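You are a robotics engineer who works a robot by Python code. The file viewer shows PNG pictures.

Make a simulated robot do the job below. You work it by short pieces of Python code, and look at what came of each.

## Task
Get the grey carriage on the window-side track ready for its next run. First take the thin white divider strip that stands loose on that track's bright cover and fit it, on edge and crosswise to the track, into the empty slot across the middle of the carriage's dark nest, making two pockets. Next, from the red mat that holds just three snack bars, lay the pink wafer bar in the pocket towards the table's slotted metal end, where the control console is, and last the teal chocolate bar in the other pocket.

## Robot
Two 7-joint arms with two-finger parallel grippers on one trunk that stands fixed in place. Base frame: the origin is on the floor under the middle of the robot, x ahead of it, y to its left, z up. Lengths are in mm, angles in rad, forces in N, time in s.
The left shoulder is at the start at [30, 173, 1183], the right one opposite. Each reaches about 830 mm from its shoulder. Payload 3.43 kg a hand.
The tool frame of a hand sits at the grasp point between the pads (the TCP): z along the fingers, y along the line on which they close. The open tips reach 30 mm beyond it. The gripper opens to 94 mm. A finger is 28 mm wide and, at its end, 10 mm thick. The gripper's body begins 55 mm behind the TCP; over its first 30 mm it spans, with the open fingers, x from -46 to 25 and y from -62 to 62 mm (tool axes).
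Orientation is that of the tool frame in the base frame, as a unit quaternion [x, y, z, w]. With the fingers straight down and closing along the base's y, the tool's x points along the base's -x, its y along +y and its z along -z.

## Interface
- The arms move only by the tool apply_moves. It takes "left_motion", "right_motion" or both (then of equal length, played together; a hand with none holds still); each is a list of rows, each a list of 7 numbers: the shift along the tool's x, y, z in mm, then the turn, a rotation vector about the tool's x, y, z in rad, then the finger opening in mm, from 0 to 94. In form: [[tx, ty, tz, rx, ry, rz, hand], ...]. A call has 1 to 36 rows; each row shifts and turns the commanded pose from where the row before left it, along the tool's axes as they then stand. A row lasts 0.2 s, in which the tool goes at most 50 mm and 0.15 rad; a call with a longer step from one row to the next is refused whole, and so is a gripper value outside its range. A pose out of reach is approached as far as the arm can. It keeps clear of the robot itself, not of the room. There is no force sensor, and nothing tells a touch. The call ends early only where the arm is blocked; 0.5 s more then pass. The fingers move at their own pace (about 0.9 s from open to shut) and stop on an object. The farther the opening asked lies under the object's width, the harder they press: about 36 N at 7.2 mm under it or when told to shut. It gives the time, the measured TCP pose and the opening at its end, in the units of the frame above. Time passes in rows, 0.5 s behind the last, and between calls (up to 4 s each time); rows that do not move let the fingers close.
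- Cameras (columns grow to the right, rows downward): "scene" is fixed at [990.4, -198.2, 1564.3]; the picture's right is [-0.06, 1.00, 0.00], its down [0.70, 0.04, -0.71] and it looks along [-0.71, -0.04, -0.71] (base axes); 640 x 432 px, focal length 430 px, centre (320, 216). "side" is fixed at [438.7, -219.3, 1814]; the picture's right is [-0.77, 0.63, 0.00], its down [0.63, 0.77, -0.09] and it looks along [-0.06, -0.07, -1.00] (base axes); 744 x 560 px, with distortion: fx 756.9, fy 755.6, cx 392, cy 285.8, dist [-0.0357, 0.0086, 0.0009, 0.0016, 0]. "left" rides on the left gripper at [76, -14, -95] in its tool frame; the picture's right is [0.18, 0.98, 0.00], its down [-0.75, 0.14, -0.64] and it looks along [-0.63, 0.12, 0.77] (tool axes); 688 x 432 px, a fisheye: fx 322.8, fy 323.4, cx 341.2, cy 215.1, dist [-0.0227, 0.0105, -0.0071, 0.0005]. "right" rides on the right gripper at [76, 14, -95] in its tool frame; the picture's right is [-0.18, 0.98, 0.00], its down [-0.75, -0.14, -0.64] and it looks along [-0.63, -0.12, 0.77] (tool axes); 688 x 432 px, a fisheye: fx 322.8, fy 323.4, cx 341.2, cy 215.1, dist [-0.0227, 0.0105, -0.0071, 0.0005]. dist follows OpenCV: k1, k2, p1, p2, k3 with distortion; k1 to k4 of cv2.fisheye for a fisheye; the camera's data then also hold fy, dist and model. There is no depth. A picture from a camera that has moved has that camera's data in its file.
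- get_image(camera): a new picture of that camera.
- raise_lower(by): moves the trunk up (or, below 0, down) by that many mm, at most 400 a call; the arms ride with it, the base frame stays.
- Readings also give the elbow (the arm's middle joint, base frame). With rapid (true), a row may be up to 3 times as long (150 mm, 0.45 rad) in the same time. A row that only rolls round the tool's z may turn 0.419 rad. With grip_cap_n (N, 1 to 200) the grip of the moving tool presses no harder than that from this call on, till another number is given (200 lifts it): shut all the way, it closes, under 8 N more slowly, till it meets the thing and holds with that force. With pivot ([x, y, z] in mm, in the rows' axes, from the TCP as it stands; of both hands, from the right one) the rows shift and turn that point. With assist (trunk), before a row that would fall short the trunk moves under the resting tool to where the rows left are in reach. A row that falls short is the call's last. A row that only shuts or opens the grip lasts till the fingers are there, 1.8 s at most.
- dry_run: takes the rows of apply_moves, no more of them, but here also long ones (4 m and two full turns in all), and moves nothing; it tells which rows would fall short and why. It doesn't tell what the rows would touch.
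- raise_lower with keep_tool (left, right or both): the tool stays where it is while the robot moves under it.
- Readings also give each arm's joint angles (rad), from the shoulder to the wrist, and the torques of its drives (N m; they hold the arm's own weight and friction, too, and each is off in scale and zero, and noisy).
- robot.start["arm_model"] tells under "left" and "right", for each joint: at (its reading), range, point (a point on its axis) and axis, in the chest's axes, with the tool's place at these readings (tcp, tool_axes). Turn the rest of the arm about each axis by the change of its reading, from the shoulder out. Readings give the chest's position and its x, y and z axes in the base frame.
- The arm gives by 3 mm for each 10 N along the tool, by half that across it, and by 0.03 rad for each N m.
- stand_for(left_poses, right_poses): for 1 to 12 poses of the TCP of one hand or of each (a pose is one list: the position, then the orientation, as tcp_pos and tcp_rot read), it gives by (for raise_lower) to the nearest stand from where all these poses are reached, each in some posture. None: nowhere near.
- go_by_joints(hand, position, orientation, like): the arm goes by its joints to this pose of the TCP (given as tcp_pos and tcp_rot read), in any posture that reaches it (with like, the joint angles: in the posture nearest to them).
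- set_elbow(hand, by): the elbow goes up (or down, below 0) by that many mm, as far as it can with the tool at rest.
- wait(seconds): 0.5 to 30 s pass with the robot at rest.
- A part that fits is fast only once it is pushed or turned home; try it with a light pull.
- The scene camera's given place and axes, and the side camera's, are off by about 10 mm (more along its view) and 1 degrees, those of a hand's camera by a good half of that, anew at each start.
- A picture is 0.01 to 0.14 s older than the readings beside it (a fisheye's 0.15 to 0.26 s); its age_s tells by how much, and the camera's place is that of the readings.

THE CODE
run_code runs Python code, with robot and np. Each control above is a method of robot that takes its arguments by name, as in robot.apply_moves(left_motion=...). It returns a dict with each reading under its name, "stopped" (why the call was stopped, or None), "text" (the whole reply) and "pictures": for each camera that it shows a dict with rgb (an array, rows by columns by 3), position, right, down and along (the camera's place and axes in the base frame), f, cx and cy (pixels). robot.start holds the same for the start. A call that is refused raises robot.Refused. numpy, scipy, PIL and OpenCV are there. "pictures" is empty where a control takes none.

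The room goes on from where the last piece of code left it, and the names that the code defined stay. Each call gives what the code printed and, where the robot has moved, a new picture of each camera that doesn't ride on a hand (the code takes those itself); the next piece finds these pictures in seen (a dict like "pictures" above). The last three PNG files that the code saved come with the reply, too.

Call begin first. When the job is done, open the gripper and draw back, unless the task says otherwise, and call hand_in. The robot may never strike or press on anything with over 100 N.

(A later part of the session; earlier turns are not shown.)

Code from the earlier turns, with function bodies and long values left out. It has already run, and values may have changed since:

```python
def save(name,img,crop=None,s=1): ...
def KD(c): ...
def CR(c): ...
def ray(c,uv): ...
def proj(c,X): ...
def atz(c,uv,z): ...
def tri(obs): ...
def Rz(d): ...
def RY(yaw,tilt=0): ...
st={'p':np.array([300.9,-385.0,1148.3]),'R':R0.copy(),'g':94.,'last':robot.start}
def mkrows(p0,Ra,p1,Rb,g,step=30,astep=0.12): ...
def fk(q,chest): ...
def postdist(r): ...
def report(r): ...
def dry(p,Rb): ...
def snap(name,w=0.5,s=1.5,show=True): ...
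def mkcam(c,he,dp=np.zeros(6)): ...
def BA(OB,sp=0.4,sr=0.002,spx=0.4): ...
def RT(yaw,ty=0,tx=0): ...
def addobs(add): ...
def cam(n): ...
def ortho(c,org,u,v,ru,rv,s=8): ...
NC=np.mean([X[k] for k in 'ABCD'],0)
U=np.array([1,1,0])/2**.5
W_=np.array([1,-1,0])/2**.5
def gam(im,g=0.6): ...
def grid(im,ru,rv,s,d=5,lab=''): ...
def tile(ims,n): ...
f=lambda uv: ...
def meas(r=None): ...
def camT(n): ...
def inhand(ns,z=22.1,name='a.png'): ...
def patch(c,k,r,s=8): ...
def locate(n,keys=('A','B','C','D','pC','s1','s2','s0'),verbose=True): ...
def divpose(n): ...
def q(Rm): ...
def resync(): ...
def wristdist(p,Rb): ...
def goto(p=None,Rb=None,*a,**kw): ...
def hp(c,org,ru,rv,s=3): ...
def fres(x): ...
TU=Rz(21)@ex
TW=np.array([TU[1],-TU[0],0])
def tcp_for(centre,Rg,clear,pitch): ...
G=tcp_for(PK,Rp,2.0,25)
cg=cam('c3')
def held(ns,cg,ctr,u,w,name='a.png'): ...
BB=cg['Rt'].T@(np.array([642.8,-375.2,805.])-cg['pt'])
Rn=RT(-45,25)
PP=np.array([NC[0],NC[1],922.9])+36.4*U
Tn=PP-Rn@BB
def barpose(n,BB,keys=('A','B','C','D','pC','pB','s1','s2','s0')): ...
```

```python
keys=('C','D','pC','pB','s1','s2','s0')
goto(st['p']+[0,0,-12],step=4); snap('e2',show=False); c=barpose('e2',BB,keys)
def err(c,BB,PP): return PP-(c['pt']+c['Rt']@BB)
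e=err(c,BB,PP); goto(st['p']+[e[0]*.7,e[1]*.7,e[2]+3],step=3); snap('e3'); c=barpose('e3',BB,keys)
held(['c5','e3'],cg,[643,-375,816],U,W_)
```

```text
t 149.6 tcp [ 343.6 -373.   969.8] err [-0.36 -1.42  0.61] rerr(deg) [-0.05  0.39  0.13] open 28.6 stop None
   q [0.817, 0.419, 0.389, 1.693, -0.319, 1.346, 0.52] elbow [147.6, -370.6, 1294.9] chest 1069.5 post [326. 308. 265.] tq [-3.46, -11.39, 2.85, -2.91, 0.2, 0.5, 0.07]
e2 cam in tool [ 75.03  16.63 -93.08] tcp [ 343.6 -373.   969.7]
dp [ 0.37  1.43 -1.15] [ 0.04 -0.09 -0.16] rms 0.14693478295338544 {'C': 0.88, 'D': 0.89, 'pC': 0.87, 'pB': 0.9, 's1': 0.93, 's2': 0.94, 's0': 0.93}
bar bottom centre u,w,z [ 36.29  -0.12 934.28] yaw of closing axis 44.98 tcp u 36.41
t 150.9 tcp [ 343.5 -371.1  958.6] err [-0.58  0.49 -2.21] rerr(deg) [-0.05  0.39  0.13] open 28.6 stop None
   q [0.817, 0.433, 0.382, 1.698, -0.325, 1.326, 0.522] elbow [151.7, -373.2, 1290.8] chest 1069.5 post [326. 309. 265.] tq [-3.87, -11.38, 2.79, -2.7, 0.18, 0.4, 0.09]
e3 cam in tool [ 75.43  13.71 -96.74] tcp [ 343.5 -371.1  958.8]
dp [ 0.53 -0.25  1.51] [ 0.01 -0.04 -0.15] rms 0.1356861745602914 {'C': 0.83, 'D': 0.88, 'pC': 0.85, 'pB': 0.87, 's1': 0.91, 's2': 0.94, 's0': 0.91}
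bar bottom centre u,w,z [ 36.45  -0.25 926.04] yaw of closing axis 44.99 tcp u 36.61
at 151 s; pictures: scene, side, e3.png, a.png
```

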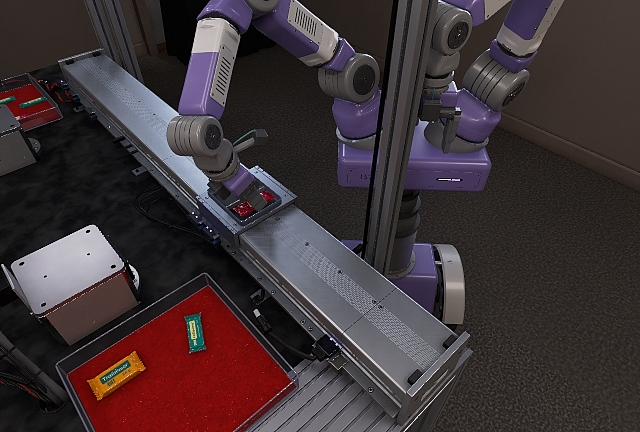

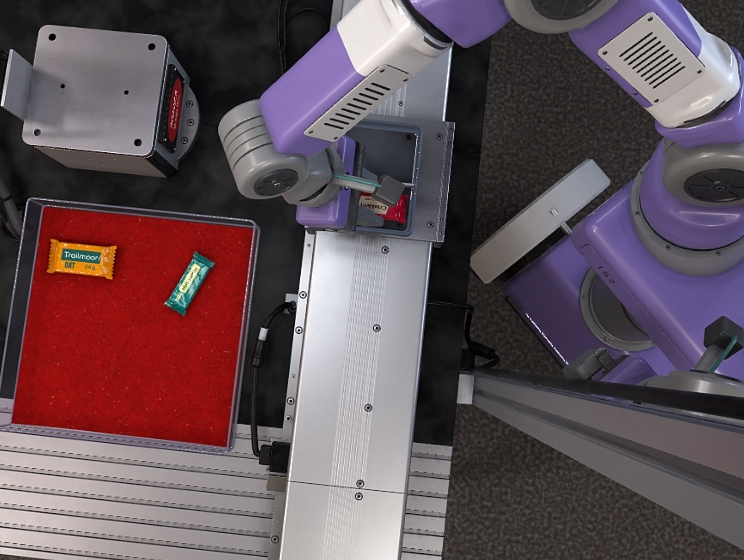

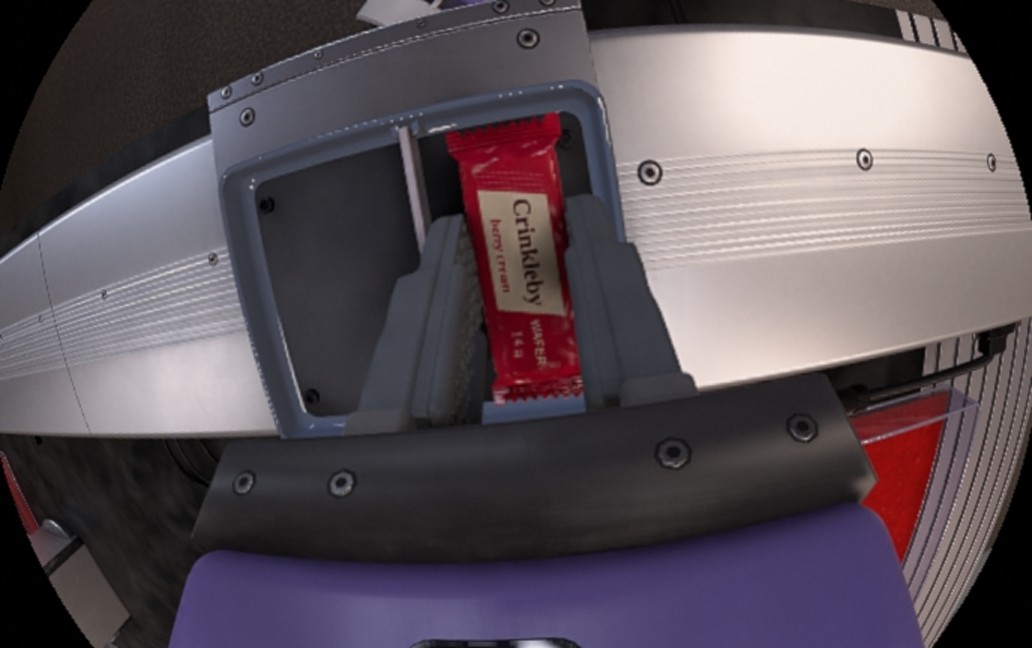

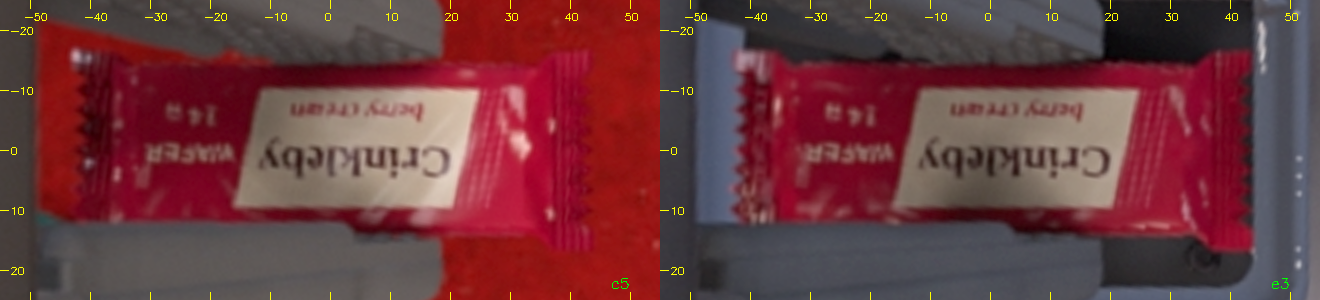

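```python
goto(st['p']+[0,0,-3.2],step=1.5); snap('e4',show=False); c=barpose('e4',BB,keys)
goto(g=33,hold=3); snap('e5'); c=barpose('e5',BB,keys)
held(['e3','e4','e5'],cg,[643,-375,816],U,W_)
```

```text
t 152.2 tcp [ 344.4 -371.3  956.7] err [ 0.32  0.29 -0.91] rerr(deg) [-0.09  0.28  0.13] open 28.6 stop None
   q [0.817, 0.438, 0.38, 1.7, -0.328, 1.318, 0.522] elbow [155.9, -372.8, 1287.0] chest 1069.5 post [326. 309. 265.] tq [-3.84, -11.39, 2.67, -2.73, 0.18, 0.45, 0.09]
e4 cam in tool [ 75.67  15.58 -93.92] tcp [ 344.3 -371.4  956.8]
dp [-0.28  0.08  0.28] [ 0.01 -0.02 -0.14] rms 0.1472369566242642 {'C': 0.85, 'D': 0.85, 'pC': 0.8, 'pB': 0.87, 's1': 0.92, 's2': 0.93, 's0': 0.9}
bar bottom centre u,w,z [ 36.48  -0.21 922.8 ] yaw of closing axis 44.99 tcp u 36.62
t 154.1 tcp [ 342.  -373.4  955.8] err [-2.08 -1.81 -1.81] rerr(deg) [-0.09  0.28  0.13] open 33.2 stop None
   q [0.817, 0.438, 0.38, 1.698, -0.328, 1.319, 0.52] elbow [155.1, -374.0, 1291.6] chest 1069.5 post [326. 309. 266.] tq [-4.05, -11.49, 2.8, -3.02, 0.22, 0.47, 0.09]
e5 cam in tool [ 75.17  18.04 -97.37] tcp [ 342.  -373.4  955.8]
dp [2.05 1.   1.31] [ 0.03 -0.04 -0.15] rms 0.13953150326074634 {'C': 0.81, 'D': 0.86, 'pC': 0.84, 'pB': 0.86, 's1': 0.92, 's2': 0.93, 's0': 0.92}
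bar bottom centre u,w,z [ 35.76   0.56 922.84] yaw of closing axis 44.98 tcp u 35.88
at 155 s; pictures: scene, side, e5.png, a.png
```

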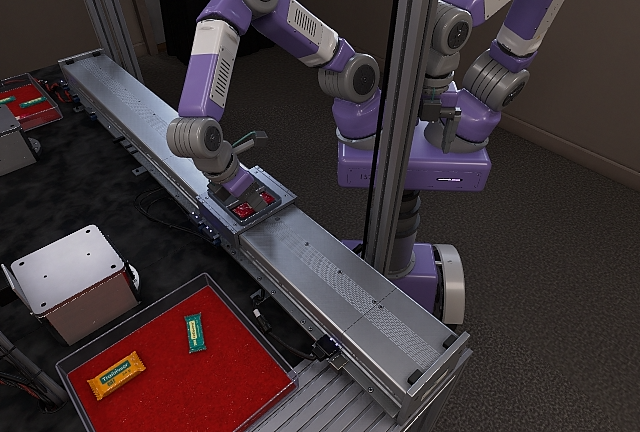

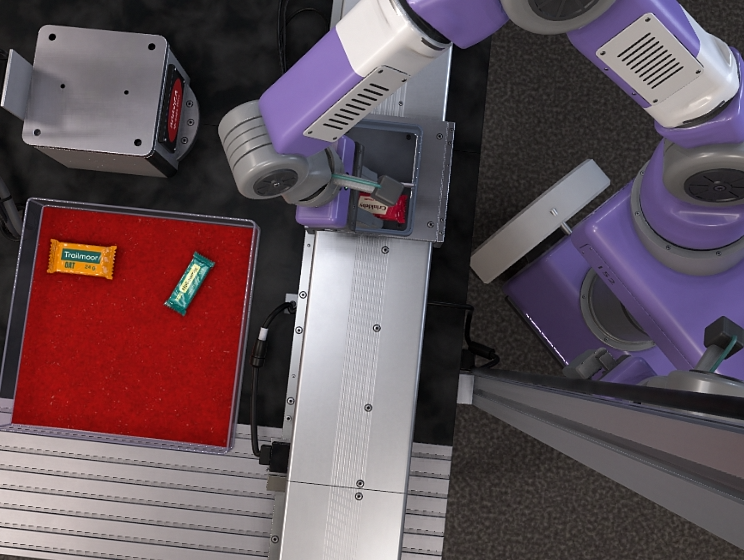

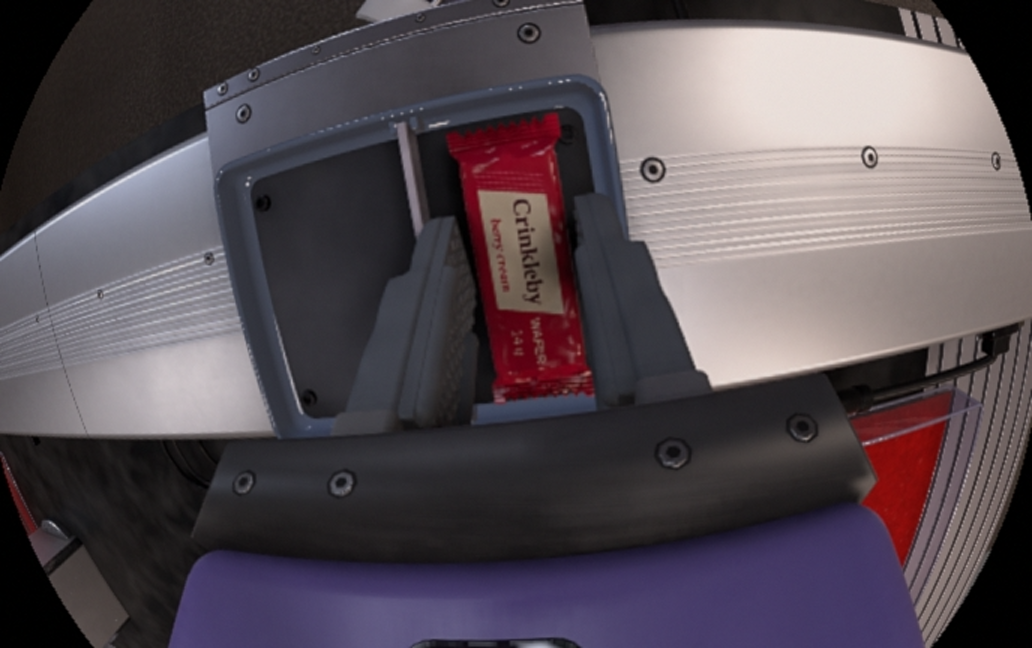

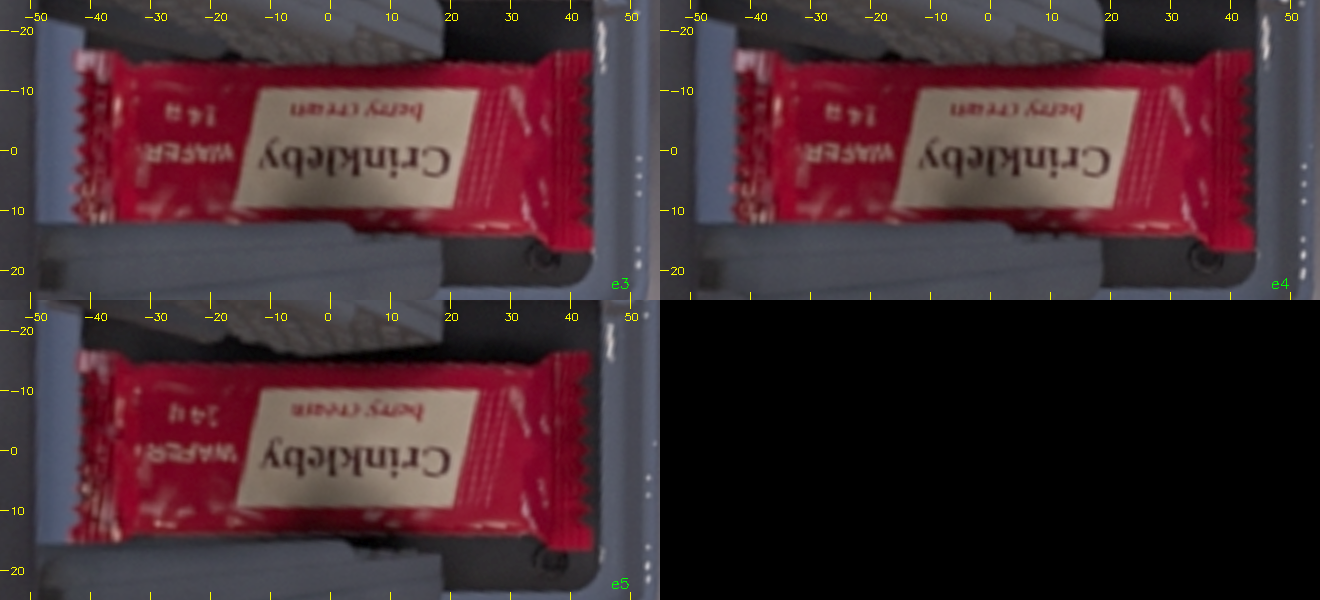

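```python
goto(st['p']+[0,0,18],step=3)
goto(st['p']+[0,0,35],step=12)
goto(g=70,hold=1,quiet=True); snap('e6')
```

```text
t 156.2 tcp [ 343.1 -371.6  974.5] err [-0.98 -0.01 -1.11] rerr(deg) [-0.09  0.28  0.13] open 33.2 stop None
   q [0.81, 0.407, 0.384, 1.686, -0.311, 1.361, 0.515] elbow [150.8, -370.6, 1299.7] chest 1069.5 post [327. 307. 265.] tq [-4.14, -11.27, 2.84, -3.05, 0.27, 0.51, 0.06]
t 157.2 tcp [ 344.1 -373.1 1011.7] err [ 0.02 -1.51  1.09] rerr(deg) [-0.15  0.19  0.01] open 33.2 stop None
   q [0.794, 0.354, 0.393, 1.644, -0.283, 1.45, 0.508] elbow [140.1, -360.2, 1312.6] chest 1069.5 post [328. 304. 265.] tq [-4.03, -10.67, 2.72, -3.15, 0.22, 0.55, 0.09]
e6 cam in tool [ 76.5   15.93 -93.87] tcp [ 344.2 -372.7 1011.3]
at 159 s; pictures: scene, side, e6.png
```

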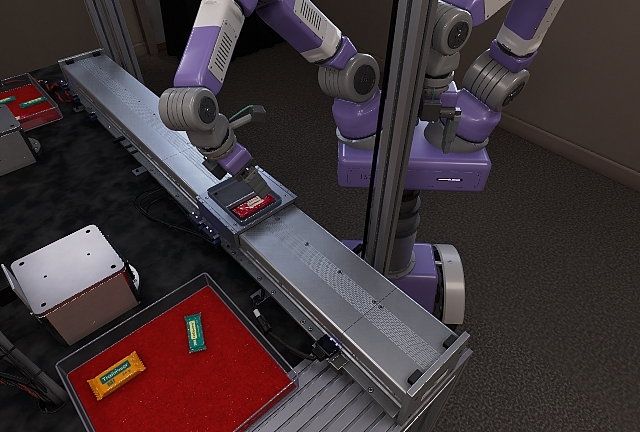

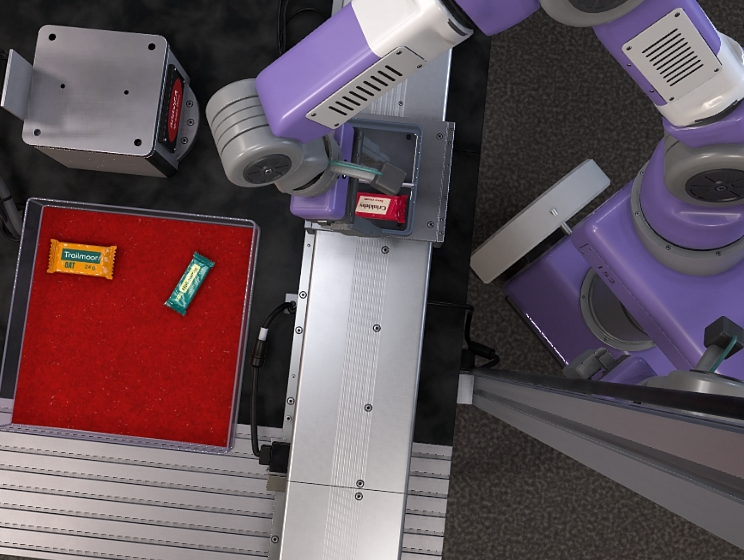

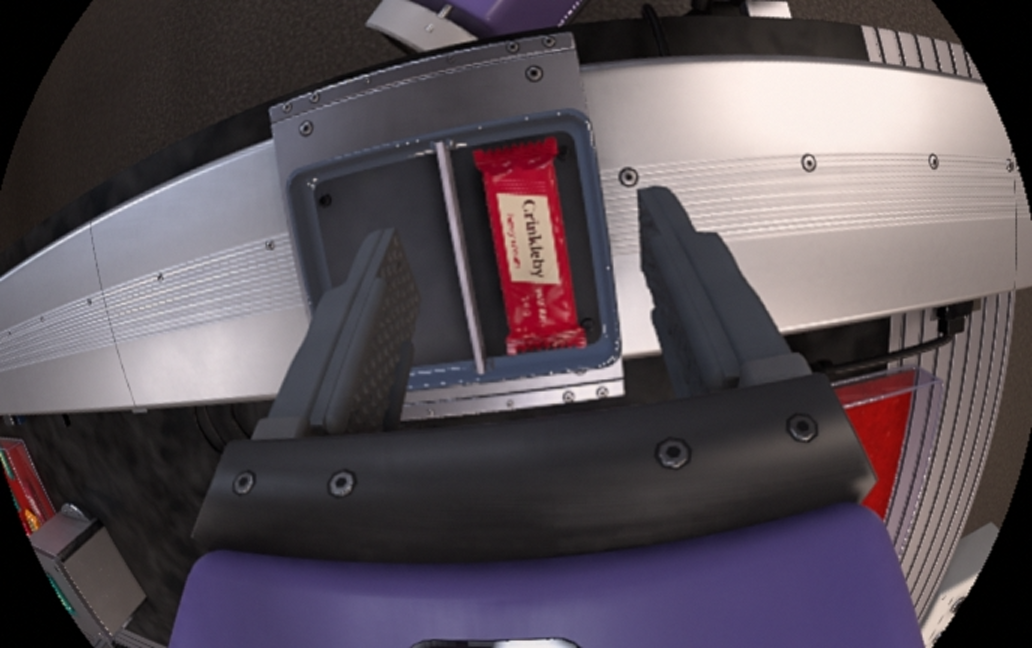

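```python
TK=np.array([579.7,-456.3,805.]); Rt_=RT(-159,10)
G2=tcp_for(TK,Rt_,1.5,10); print(G2,wristdist(G2,Rt_))
goto([480,-400,1015],RT(-100,15))
goto([555,-440,970],Rt_,g=44)
goto(G2+[0,0,45])
goto(G2+[0,0,15],step=8); snap('f1')
save('b.png',grid(gam(ortho(cam('f1'),[579.7,-456.3,812.5],TU,TW,(-55,55),(-40,40),9),0.8),(-55,55),(-40,40),9,d=5))
c=cam('f1');print(c['Rt'].T@(np.array([579.7,-456.3,809])-c['pt']))
```

```text
[ 580.24 -456.09  838.48] 596.3231361486612
t 161.2 tcp [ 480.  -400.4 1013.3] err [ 0.  -0.4 -1.7] rerr(deg) [ 0.12  0.28 -0.28] open 70.3 stop None
   q [0.607, 0.536, 0.253, 1.267, -0.204, 1.286, 1.401] elbow [193.6, -360.0, 1278.0] chest 1068.7 post [299. 294. 310.] tq [-4.82, -13.35, 2.58, -3.48, 0.27, -0.02, 0.11]
t 163.7 tcp [ 554.6 -440.9  969.3] err [-0.4 -0.9 -0.7] rerr(deg) [0.21 0.11 0.2 ] open 49.2 stop None
   q [0.417, 0.74, -0.038, 1.021, -0.173, 1.117, 2.356] elbow [254.2, -339.7, 1236.8] chest 1068.7 post [257. 260. 377.] tq [-6.17, -13.76, 1.53, -4.19, 0.12, -0.12, 0.1]
t 165.0 tcp [ 579.8 -457.   882. ] err [-0.44 -0.91 -1.48] rerr(deg) [0.41 0.27 0.22] open 44.3 stop None
   q [0.469, 0.981, -0.047, 0.82, -0.147, 1.07, 2.307] elbow [288.0, -350.9, 1163.6] chest 1068.7 post [246. 254. 402.] tq [-6.15, -15.87, 1.28, -3.92, 0.07, -0.24, 0.11]
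t 166.1 tcp [ 578.1 -457.4  851.1] err [-2.14 -1.31 -2.38] rerr(deg) [0.41 0.27 0.22] open 44.3 stop None
   q [0.497, 1.03, -0.012, 0.822, -0.182, 1.019, 2.316] elbow [290.7, -350.4, 1147.8] chest 1069.5 post [248. 258. 402.] tq [-5.71, -15.33, 1.22, -3.78, 0.14, -0.27, 0.05]
f1 cam in tool [ 79.24  13.51 -95.38] tcp [ 578.  -457.3  851.3]
[-5.39 -0.22 42.  ]
at 167 s; pictures: scene, side, f1.png, b.png
```

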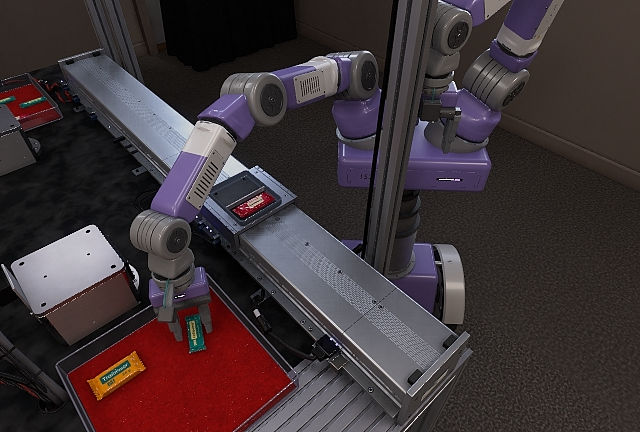

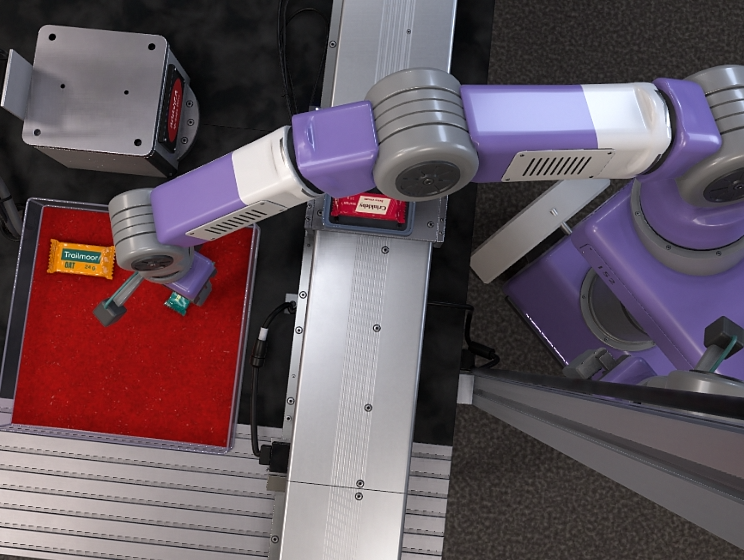

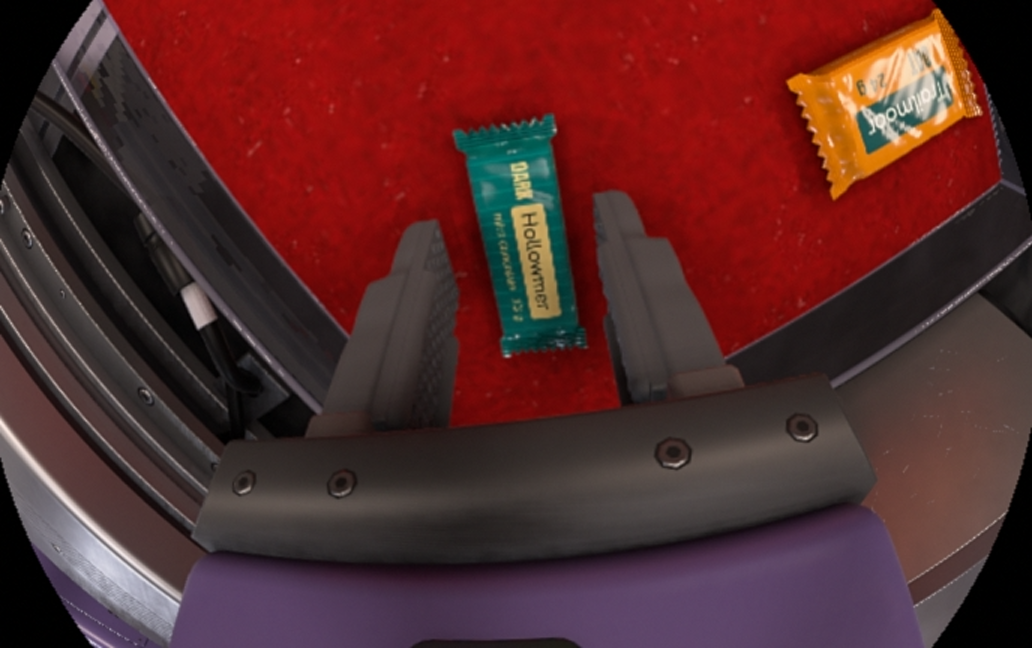

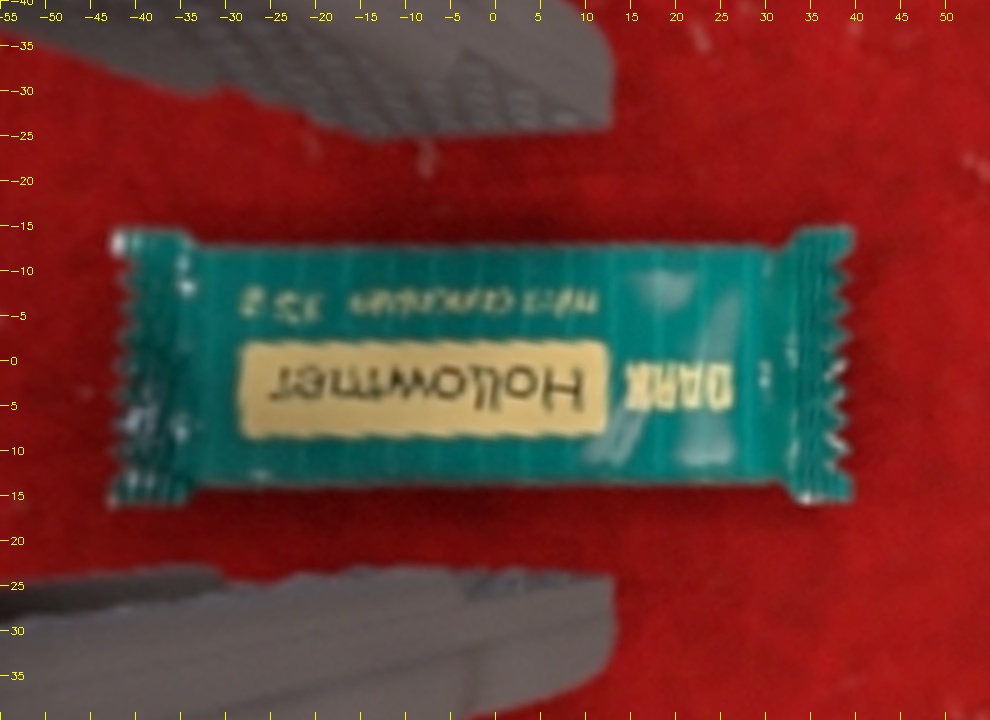

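```python
goto(G2+[0,0,7],step=4)
goto(G2+[0,0,1.2],step=3); snap('f2',show=False)
goto(g=0,hold=6,grip_cap_n=8); snap('f3')
```

```text
t 167.3 tcp [ 579.3 -456.6  843.9] err [-0.94 -0.51 -1.58] rerr(deg) [0.11 0.1  0.07] open 44.3 stop None
   q [0.501, 1.044, -0.014, 0.82, -0.18, 1.005, 2.313] elbow [287.8, -352.6, 1144.3] chest 1069.5 post [248. 258. 402.] tq [-5.83, -15.54, 1.18, -4.12, 0.16, -0.24, 0.08]
t 168.0 tcp [ 580.2 -455.   837.4] err [-0.04  1.09 -2.28] rerr(deg) [0.24 0.   0.08] open 44.3 stop None
   q [0.503, 1.054, -0.014, 0.82, -0.18, 0.995, 2.313] elbow [290.3, -353.2, 1139.7] chest 1069.5 post [248. 258. 401.] tq [-6.55, -15.63, 1.16, -3.54, 0.06, -0.21, 0.12]
f2 cam in tool [ 77.76  14.16 -96.45] tcp [ 580.2 -454.8  837.4]
t 171.7 tcp [ 580.2 -454.9  837.5] err [-0.04  1.19 -2.18] rerr(deg) [0.21 0.11 0.2 ] open 26.5 stop None
   q [0.503, 1.052, -0.016, 0.824, -0.18, 0.993, 2.313] elbow [291.3, -353.6, 1142.9] chest 1069.5 post [248. 258. 401.] tq [-6.23, -15.71, 1.63, -3.85, 0.11, -0.17, 0.07]
f3 cam in tool [ 77.69  13.96 -96.36] tcp [ 580.2 -454.9  837.5]
at 172 s; pictures: scene, side, f3.png
```

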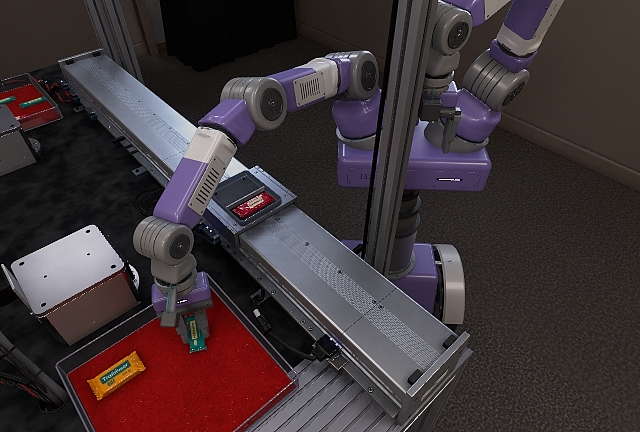

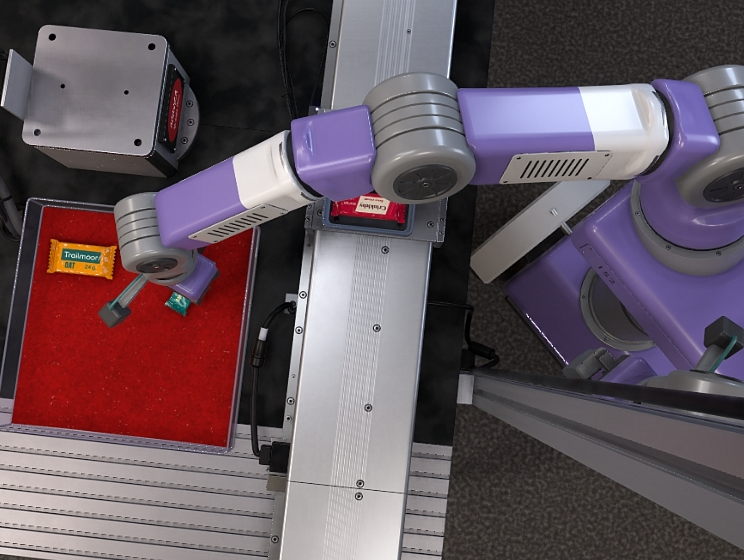

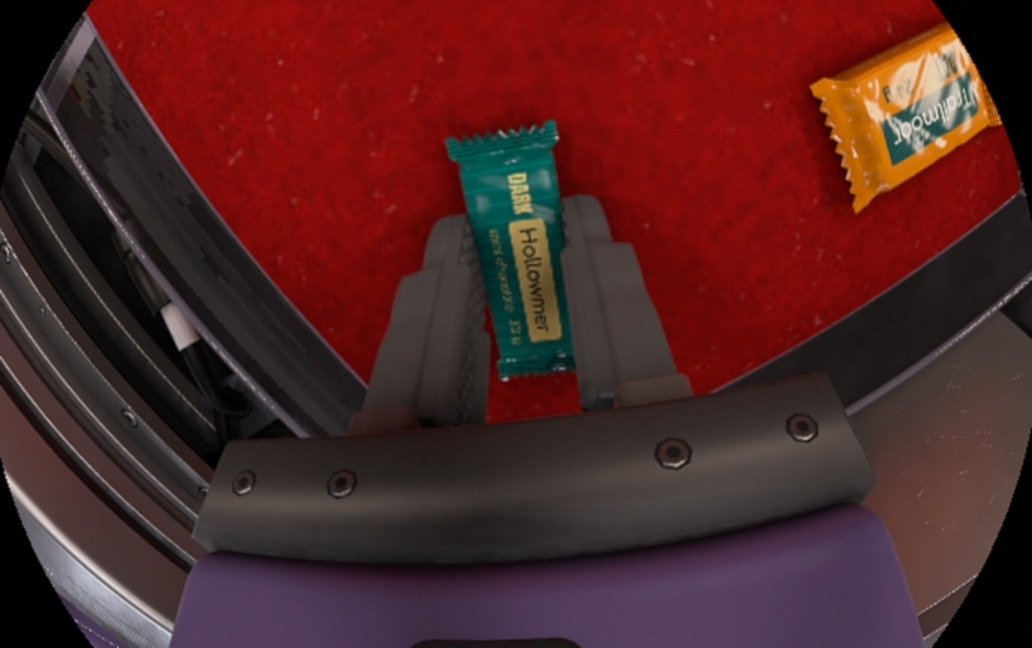

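```python
goto(st['p']+[0,0,20],step=5); snap('f4',show=False)
goto(st['p']+[-5,3,50],step=15); snap('f5',show=False)
cg2=cam('f3')
held(['f2','f3','f4','f5'],cg2,[579.7,-456.3,812.5],TU,TW)
```

```text
t 173.4 tcp [ 580.2 -456.4  857.4] err [-0.04 -0.31 -2.28] rerr(deg) [0.1  0.09 0.19] open 26.5 stop None
   q [0.492, 1.019, -0.019, 0.827, -0.176, 1.023, 2.316] elbow [285.5, -351.1, 1152.8] chest 1069.5 post [248. 258. 402.] tq [-6.35, -16.06, 1.55, -3.66, 0.09, -0.1, 0.13]
f4 cam in tool [ 77.09  14.55 -95.46] tcp [ 580.1 -456.3  857.2]
t 175.1 tcp [ 576.3 -453.9  907.2] err [ 1.06 -0.81 -2.48] rerr(deg) [0.21 0.11 0.2 ] open 26.5 stop None
   q [0.459, 0.918, -0.03, 0.873, -0.169, 1.084, 2.328] elbow [276.2, -349.8, 1186.1] chest 1069.5 post [250. 257. 396.] tq [-6.22, -15.93, 1.47, -3.75, 0.1, -0.19, 0.06]
f5 cam in tool [ 77.35  12.37 -95.81] tcp [ 576.  -453.8  907.6]
at 176 s; pictures: scene, side, a.png
```

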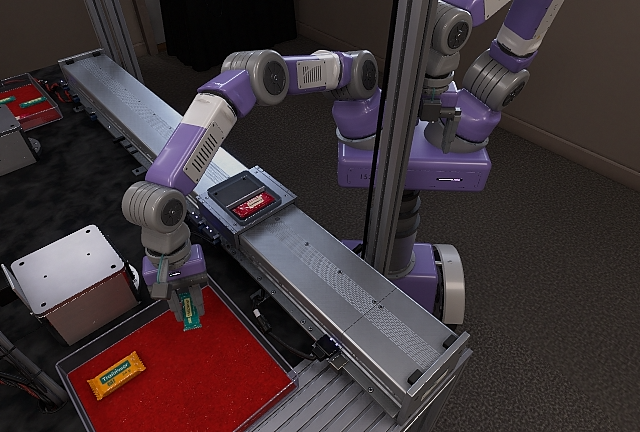

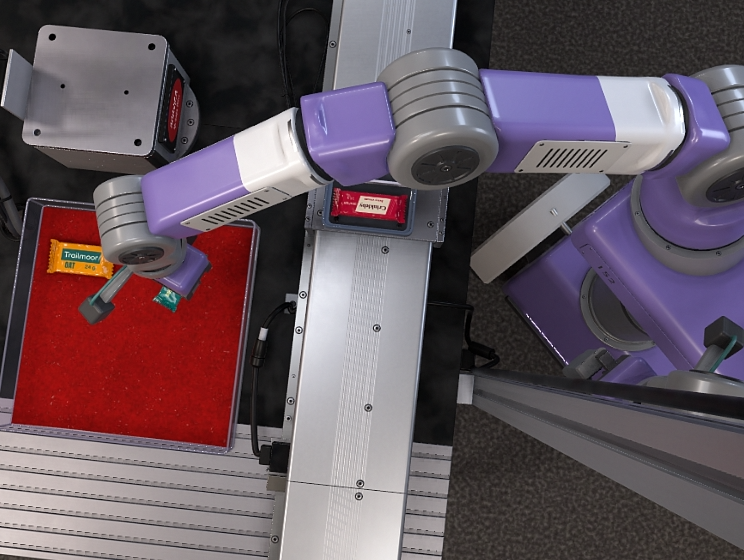

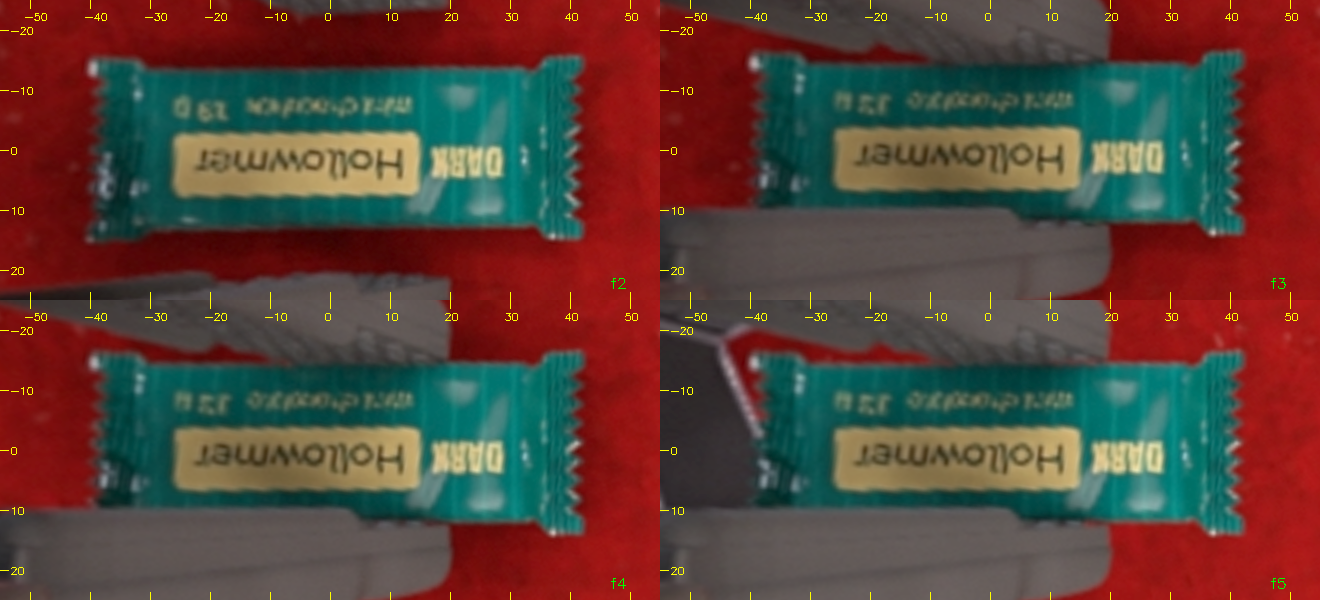

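```python
BB2=cg2['Rt'].T@(TK+0.8*TU-cg2['pt']); BB2[1]=0; print(BB2)
Rn2=RT(-45,10)
PP2=np.array([NC[0],NC[1],922.9])-30.1*U
Tn2=PP2-Rn2@BB2; print(PP2,Tn2)
goto([550,-440,1005],step=25)
goto([440,-420,1015],RT(-100,10),step=25)
goto(Tn2+[0,0,55],Rn2,step=25)
goto(Tn2+[0,0,24],step=10); snap('h1')
keys=('C','pC','pB','s1','s2','s0','D')
c=barpose('h1',BB2,keys)
```

```text
[-5.79  0.   31.97]
[ 292.85 -414.51  922.9 ] [ 292.74 -414.4   955.4 ]
t 176.7 tcp [ 550.7 -440.  1003.3] err [ 0.7  0.  -1.7] rerr(deg) [ 0.12 -0.02  0.18] open 26.5 stop None
   q [0.417, 0.696, -0.003, 0.998, -0.201, 1.189, 2.374] elbow [245.1, -343.4, 1247.7] chest 1069.5 post [262. 263. 374.] tq [-5.54, -13.56, 1.78, -4.23, 0.15, -0.11, 0.12]
t 178.9 tcp [ 439.1 -420.9 1013. ] err [-0.9 -0.9 -2. ] rerr(deg) [0.26 0.03 0.07] open 26.5 stop None
   q [0.616, 0.415, 0.175, 1.44, -0.229, 1.197, 1.353] elbow [170.7, -352.9, 1302.8] chest 1069.5 post [313. 303. 319.] tq [-4.65, -12.01, 2.33, -3.66, 0.13, 0.05, 0.11]
t 181.0 tcp [ 293.1 -415.7 1010.4] err [ 0.36 -1.3   0.  ] rerr(deg) [0.18 0.24 0.01] open 26.5 stop None
   q [0.808, 0.101, 0.209, 1.904, -0.305, 1.136, 0.339] elbow [84.0, -322.0, 1352.9] chest 1069.5 post [345. 322. 317.] tq [-2.81, -8.49, 2.0, -3.51, -0.07, 0.34, 0.11]
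t 182.2 tcp [ 292.2 -415.5  978.7] err [-0.54 -1.1  -0.7 ] rerr(deg) [ 0.32  0.3  -0.1 ] open 26.5 stop None
   q [0.812, 0.154, 0.194, 1.944, -0.33, 1.045, 0.353] elbow [94.1, -331.4, 1341.8] chest 1069.5 post [343. 323. 317.] tq [-2.72, -9.33, 1.94, -3.24, -0.04, 0.16, 0.09]
h1 cam in tool [ 76.34  16.81 -94.49] tcp [ 292.2 -415.4  979. ]
dp [ 0.52  0.79 -0.26] [ 0.04 -0.09 -0.09] rms 0.21320503678163502 {'C': 0.88, 'pC': 0.93, 'pB': 0.32, 's1': 0.55, 's2': 0.79, 's0': 0.93, 'D': 0.74}
bar bottom centre u,w,z [-30.2    0.05 946.24] yaw of closing axis 45.07 tcp u -30.26
at 183 s; pictures: scene, side, h1.png
```

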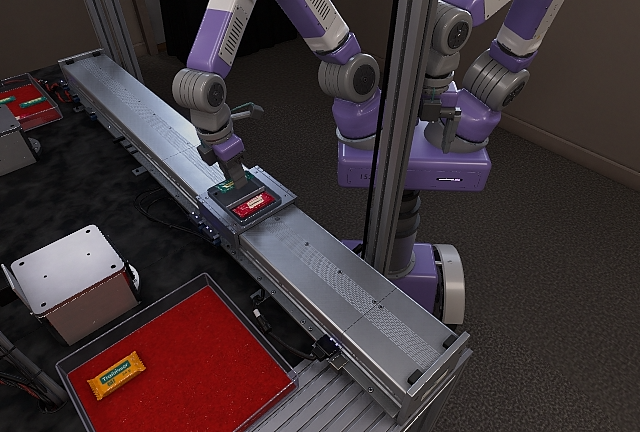

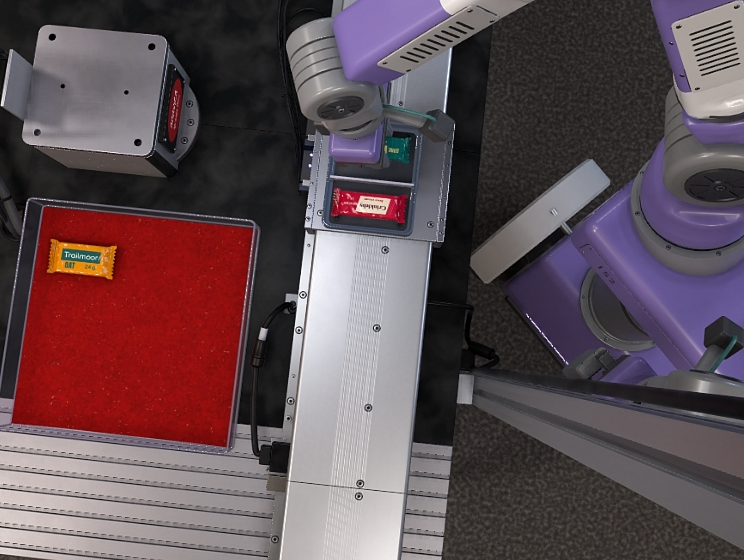

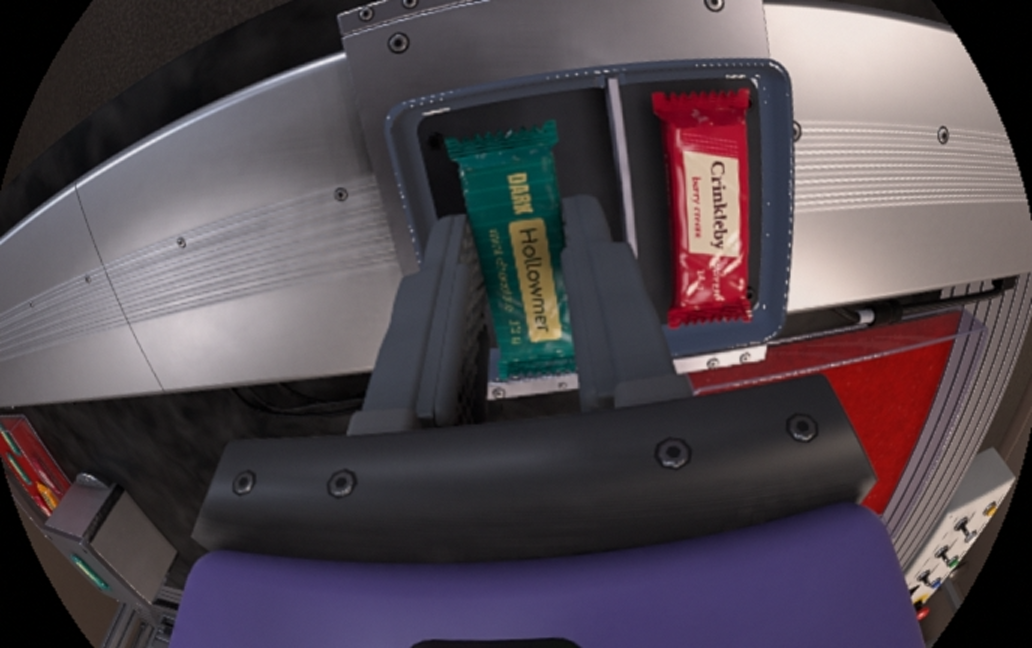

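```python
keys=('C','pC','s2','s0')
goto(st['p']+[0,0,-19],step=4); snap('h2',show=False); c=barpose('h2',BB2,keys)
e=err(c,BB2,PP2); goto(st['p']+[0,0,max(e[2],-5)+0.2],step=1.5); snap('h3'); c=barpose('h3',BB2,keys)
held(['f5','h3'],cg2,[579.7,-456.3,812.5],TU,TW)
```

```text
t 184.2 tcp [ 292.3 -415.   960.4] err [-0.44 -0.6   0.  ] rerr(deg) [0.03 0.17 0.02] open 26.5 stop None
   q [0.88, 0.188, 0.258, 1.962, -0.361, 1.0, 0.379] elbow [98.3, -341.1, 1340.2] chest 1068.3 post [343. 326. 317.] tq [-3.37, -9.83, 1.87, -3.1, 0.08, 0.29, 0.03]
h2 cam in tool [ 74.58  16.21 -94.22] tcp [ 292.6 -414.8  959.1]
dp [ 0.04 -0.2   0.58] [ 0.01 -0.08 -0.08] rms 0.26620309292475147 {'C': 0.88, 'pC': 0.9, 's2': 0.79, 's0': 0.92}
bar bottom centre u,w,z [-30.48   0.25 927.19] yaw of closing axis 45.06 tcp u -30.59
t 185.4 tcp [ 292.8 -414.9  956.4] err [ 0.06 -0.5   0.09] rerr(deg) [0.25 0.07 0.15] open 26.5 stop None
   q [0.878, 0.194, 0.255, 1.965, -0.365, 0.991, 0.379] elbow [99.7, -342.2, 1334.2] chest 1068.4 post [342. 326. 317.] tq [-3.14, -9.33, 1.74, -2.92, -0.04, 0.15, 0.08]
h3 cam in tool [ 75.84  15.72 -94.4 ] tcp [ 292.9 -414.9  956.4]
dp [-0.36  0.02 -0.03] [-0.02 -0.04 -0.08] rms 0.25704314281423857 {'C': 0.89, 'pC': 0.88, 's2': 0.77, 's0': 0.94}
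bar bottom centre u,w,z [-30.5    0.09 923.88] yaw of closing axis 45.07 tcp u -30.58
at 186 s; pictures: scene, side, h3.png, a.png
```

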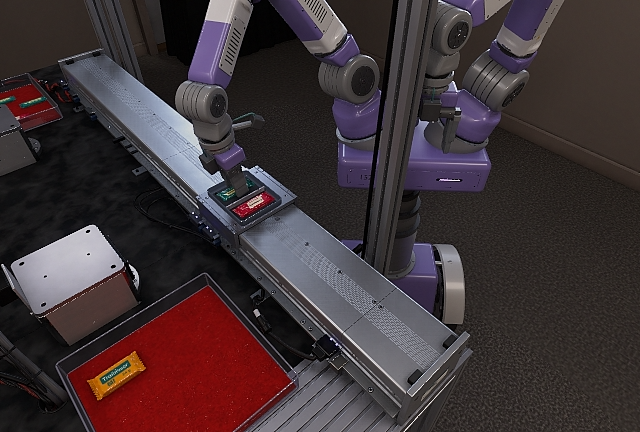

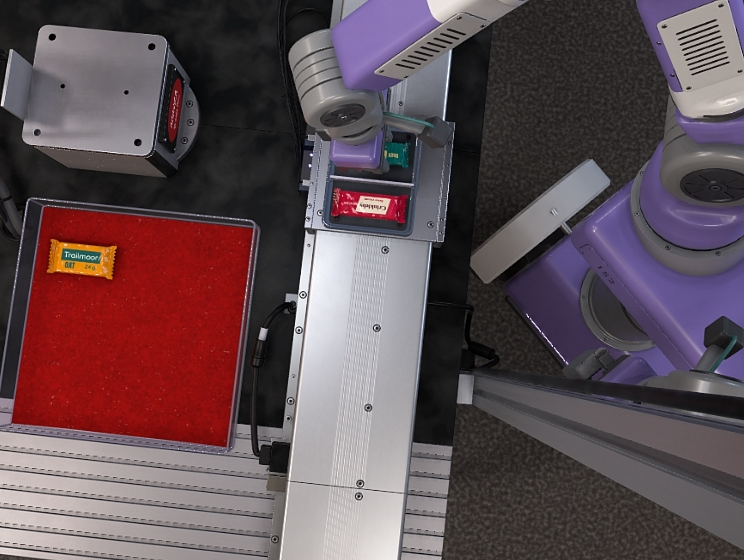

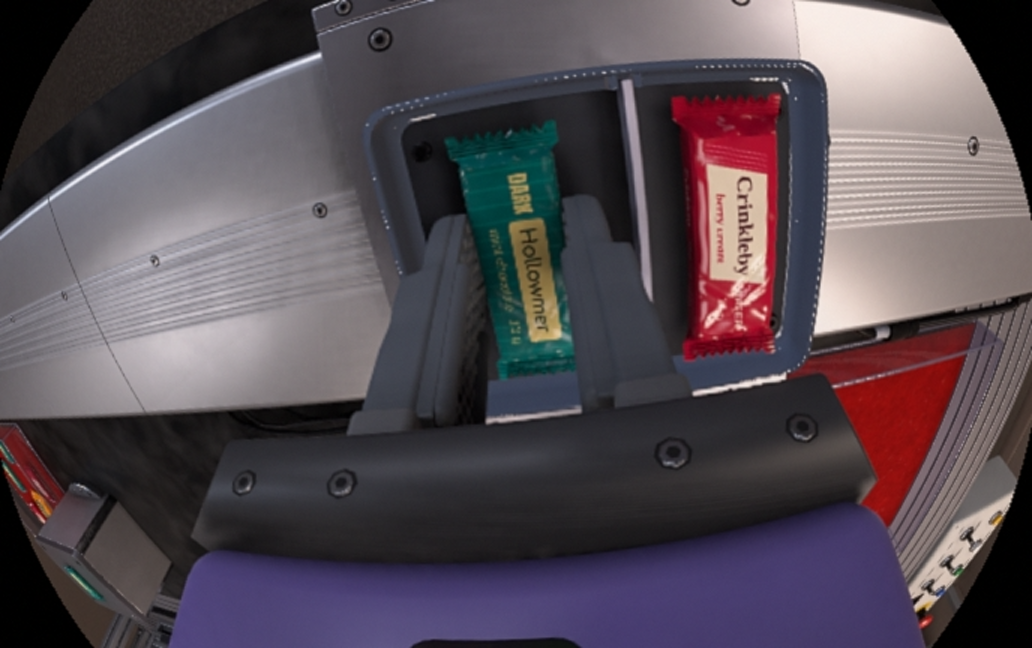

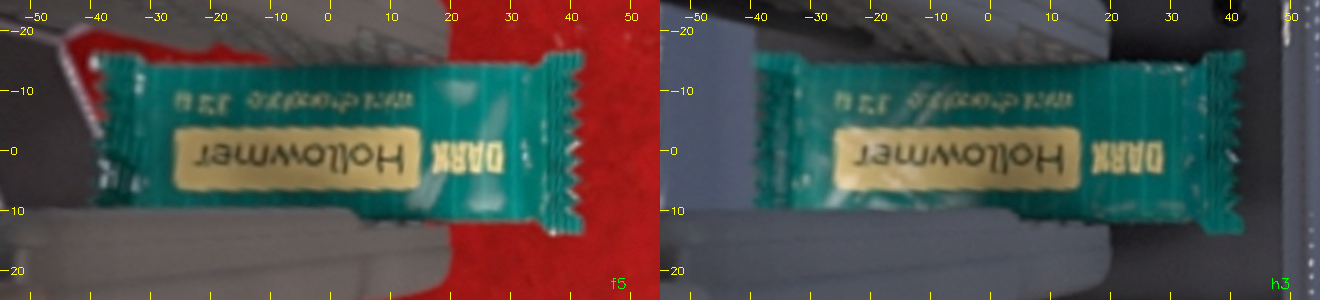

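```python
goto(st['p']+[0,0,-1.2],step=1.2)
goto(g=35,hold=3)
goto(st['p']+[0,0,18],step=4)
goto(st['p']+[0,0,40],step=12)
goto([318,-392,1005],RT(-45,22),g=94,hold=4,grip_cap_n=200); snap('z1')
c=locate('z1',('C','D','pC','pB','s1','s2','s0'))
save('a.png',grid(gam(ortho(c,[NC[0],NC[1],931],U,W_,(-80,80),(-65,65),7),0.7),(-80,80),(-65,65),7,10))
```

```text
t 186.7 tcp [ 292.7 -414.5  954.4] err [-0.04 -0.1  -0.71] rerr(deg) [0.25 0.07 0.15] open 26.5 stop None
   q [0.878, 0.197, 0.253, 1.969, -0.367, 0.984, 0.38] elbow [99.7, -346.0, 1336.1] chest 1068.4 post [342. 326. 317.] tq [-2.82, -9.34, 2.11, -2.93, -0.04, 0.15, 0.1]
t 188.1 tcp [ 292.7 -414.6  954.3] err [-0.04 -0.2  -0.81] rerr(deg) [0.25 0.07 0.15] open 35.5 stop None
   q [0.878, 0.197, 0.253, 1.969, -0.367, 0.984, 0.38] elbow [100.9, -342.6, 1336.2] chest 1068.4 post [342. 326. 317.] tq [-3.03, -9.61, 1.98, -3.0, 0.04, 0.2, 0.07]
t 189.4 tcp [ 293.1 -415.1  972.9] err [ 0.36 -0.7  -0.21] rerr(deg) [0.14 0.12 0.16] open 35.5 stop None
   q [0.873, 0.162, 0.257, 1.95, -0.346, 1.035, 0.365] elbow [92.8, -336.7, 1338.9] chest 1068.5 post [343. 325. 317.] tq [-2.86, -9.34, 2.08, -3.3, 0.07, 0.32, 0.06]
t 190.6 tcp [ 292.1 -414.4 1013.2] err [-0.64  0.    0.09] rerr(deg) [0.25 0.07 0.15] open 35.5 stop None
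   q [0.857, 0.096, 0.264, 1.897, -0.307, 1.15, 0.339] elbow [79.6, -323.0, 1350.7] chest 1068.4 post [345. 323. 318.] tq [-2.99, -8.9, 2.13, -3.71, 0.01, 0.29, 0.08]
t 191.9 tcp [ 317.4 -394.3 1004.2] err [-0.6 -2.3 -0.8] rerr(deg) [ 0.02  0.08 -0.03] open 93.6 stop None
   q [0.796, 0.271, 0.288, 1.733, -0.272, 1.361, 0.407] elbow [120.1, -350.5, 1322.7] chest 1068.4 post [335. 316. 289.] tq [-3.36, -10.45, 2.34, -3.21, 0.13, 0.4, 0.12]
z1 cam in tool [ 76.69  16.82 -95.23] tcp [ 317.5 -394.3 1004.2]
dp [0.47 1.78 0.45] [ 0.1  -0.04  0.01] rms 0.09958302215096461 {'C': 0.9, 'D': 0.91, 'pC': 0.95, 'pB': 0.88, 's1': 0.96, 's2': 0.92, 's0': 0.93}
at 192 s; pictures: scene, side, z1.png, a.png
```

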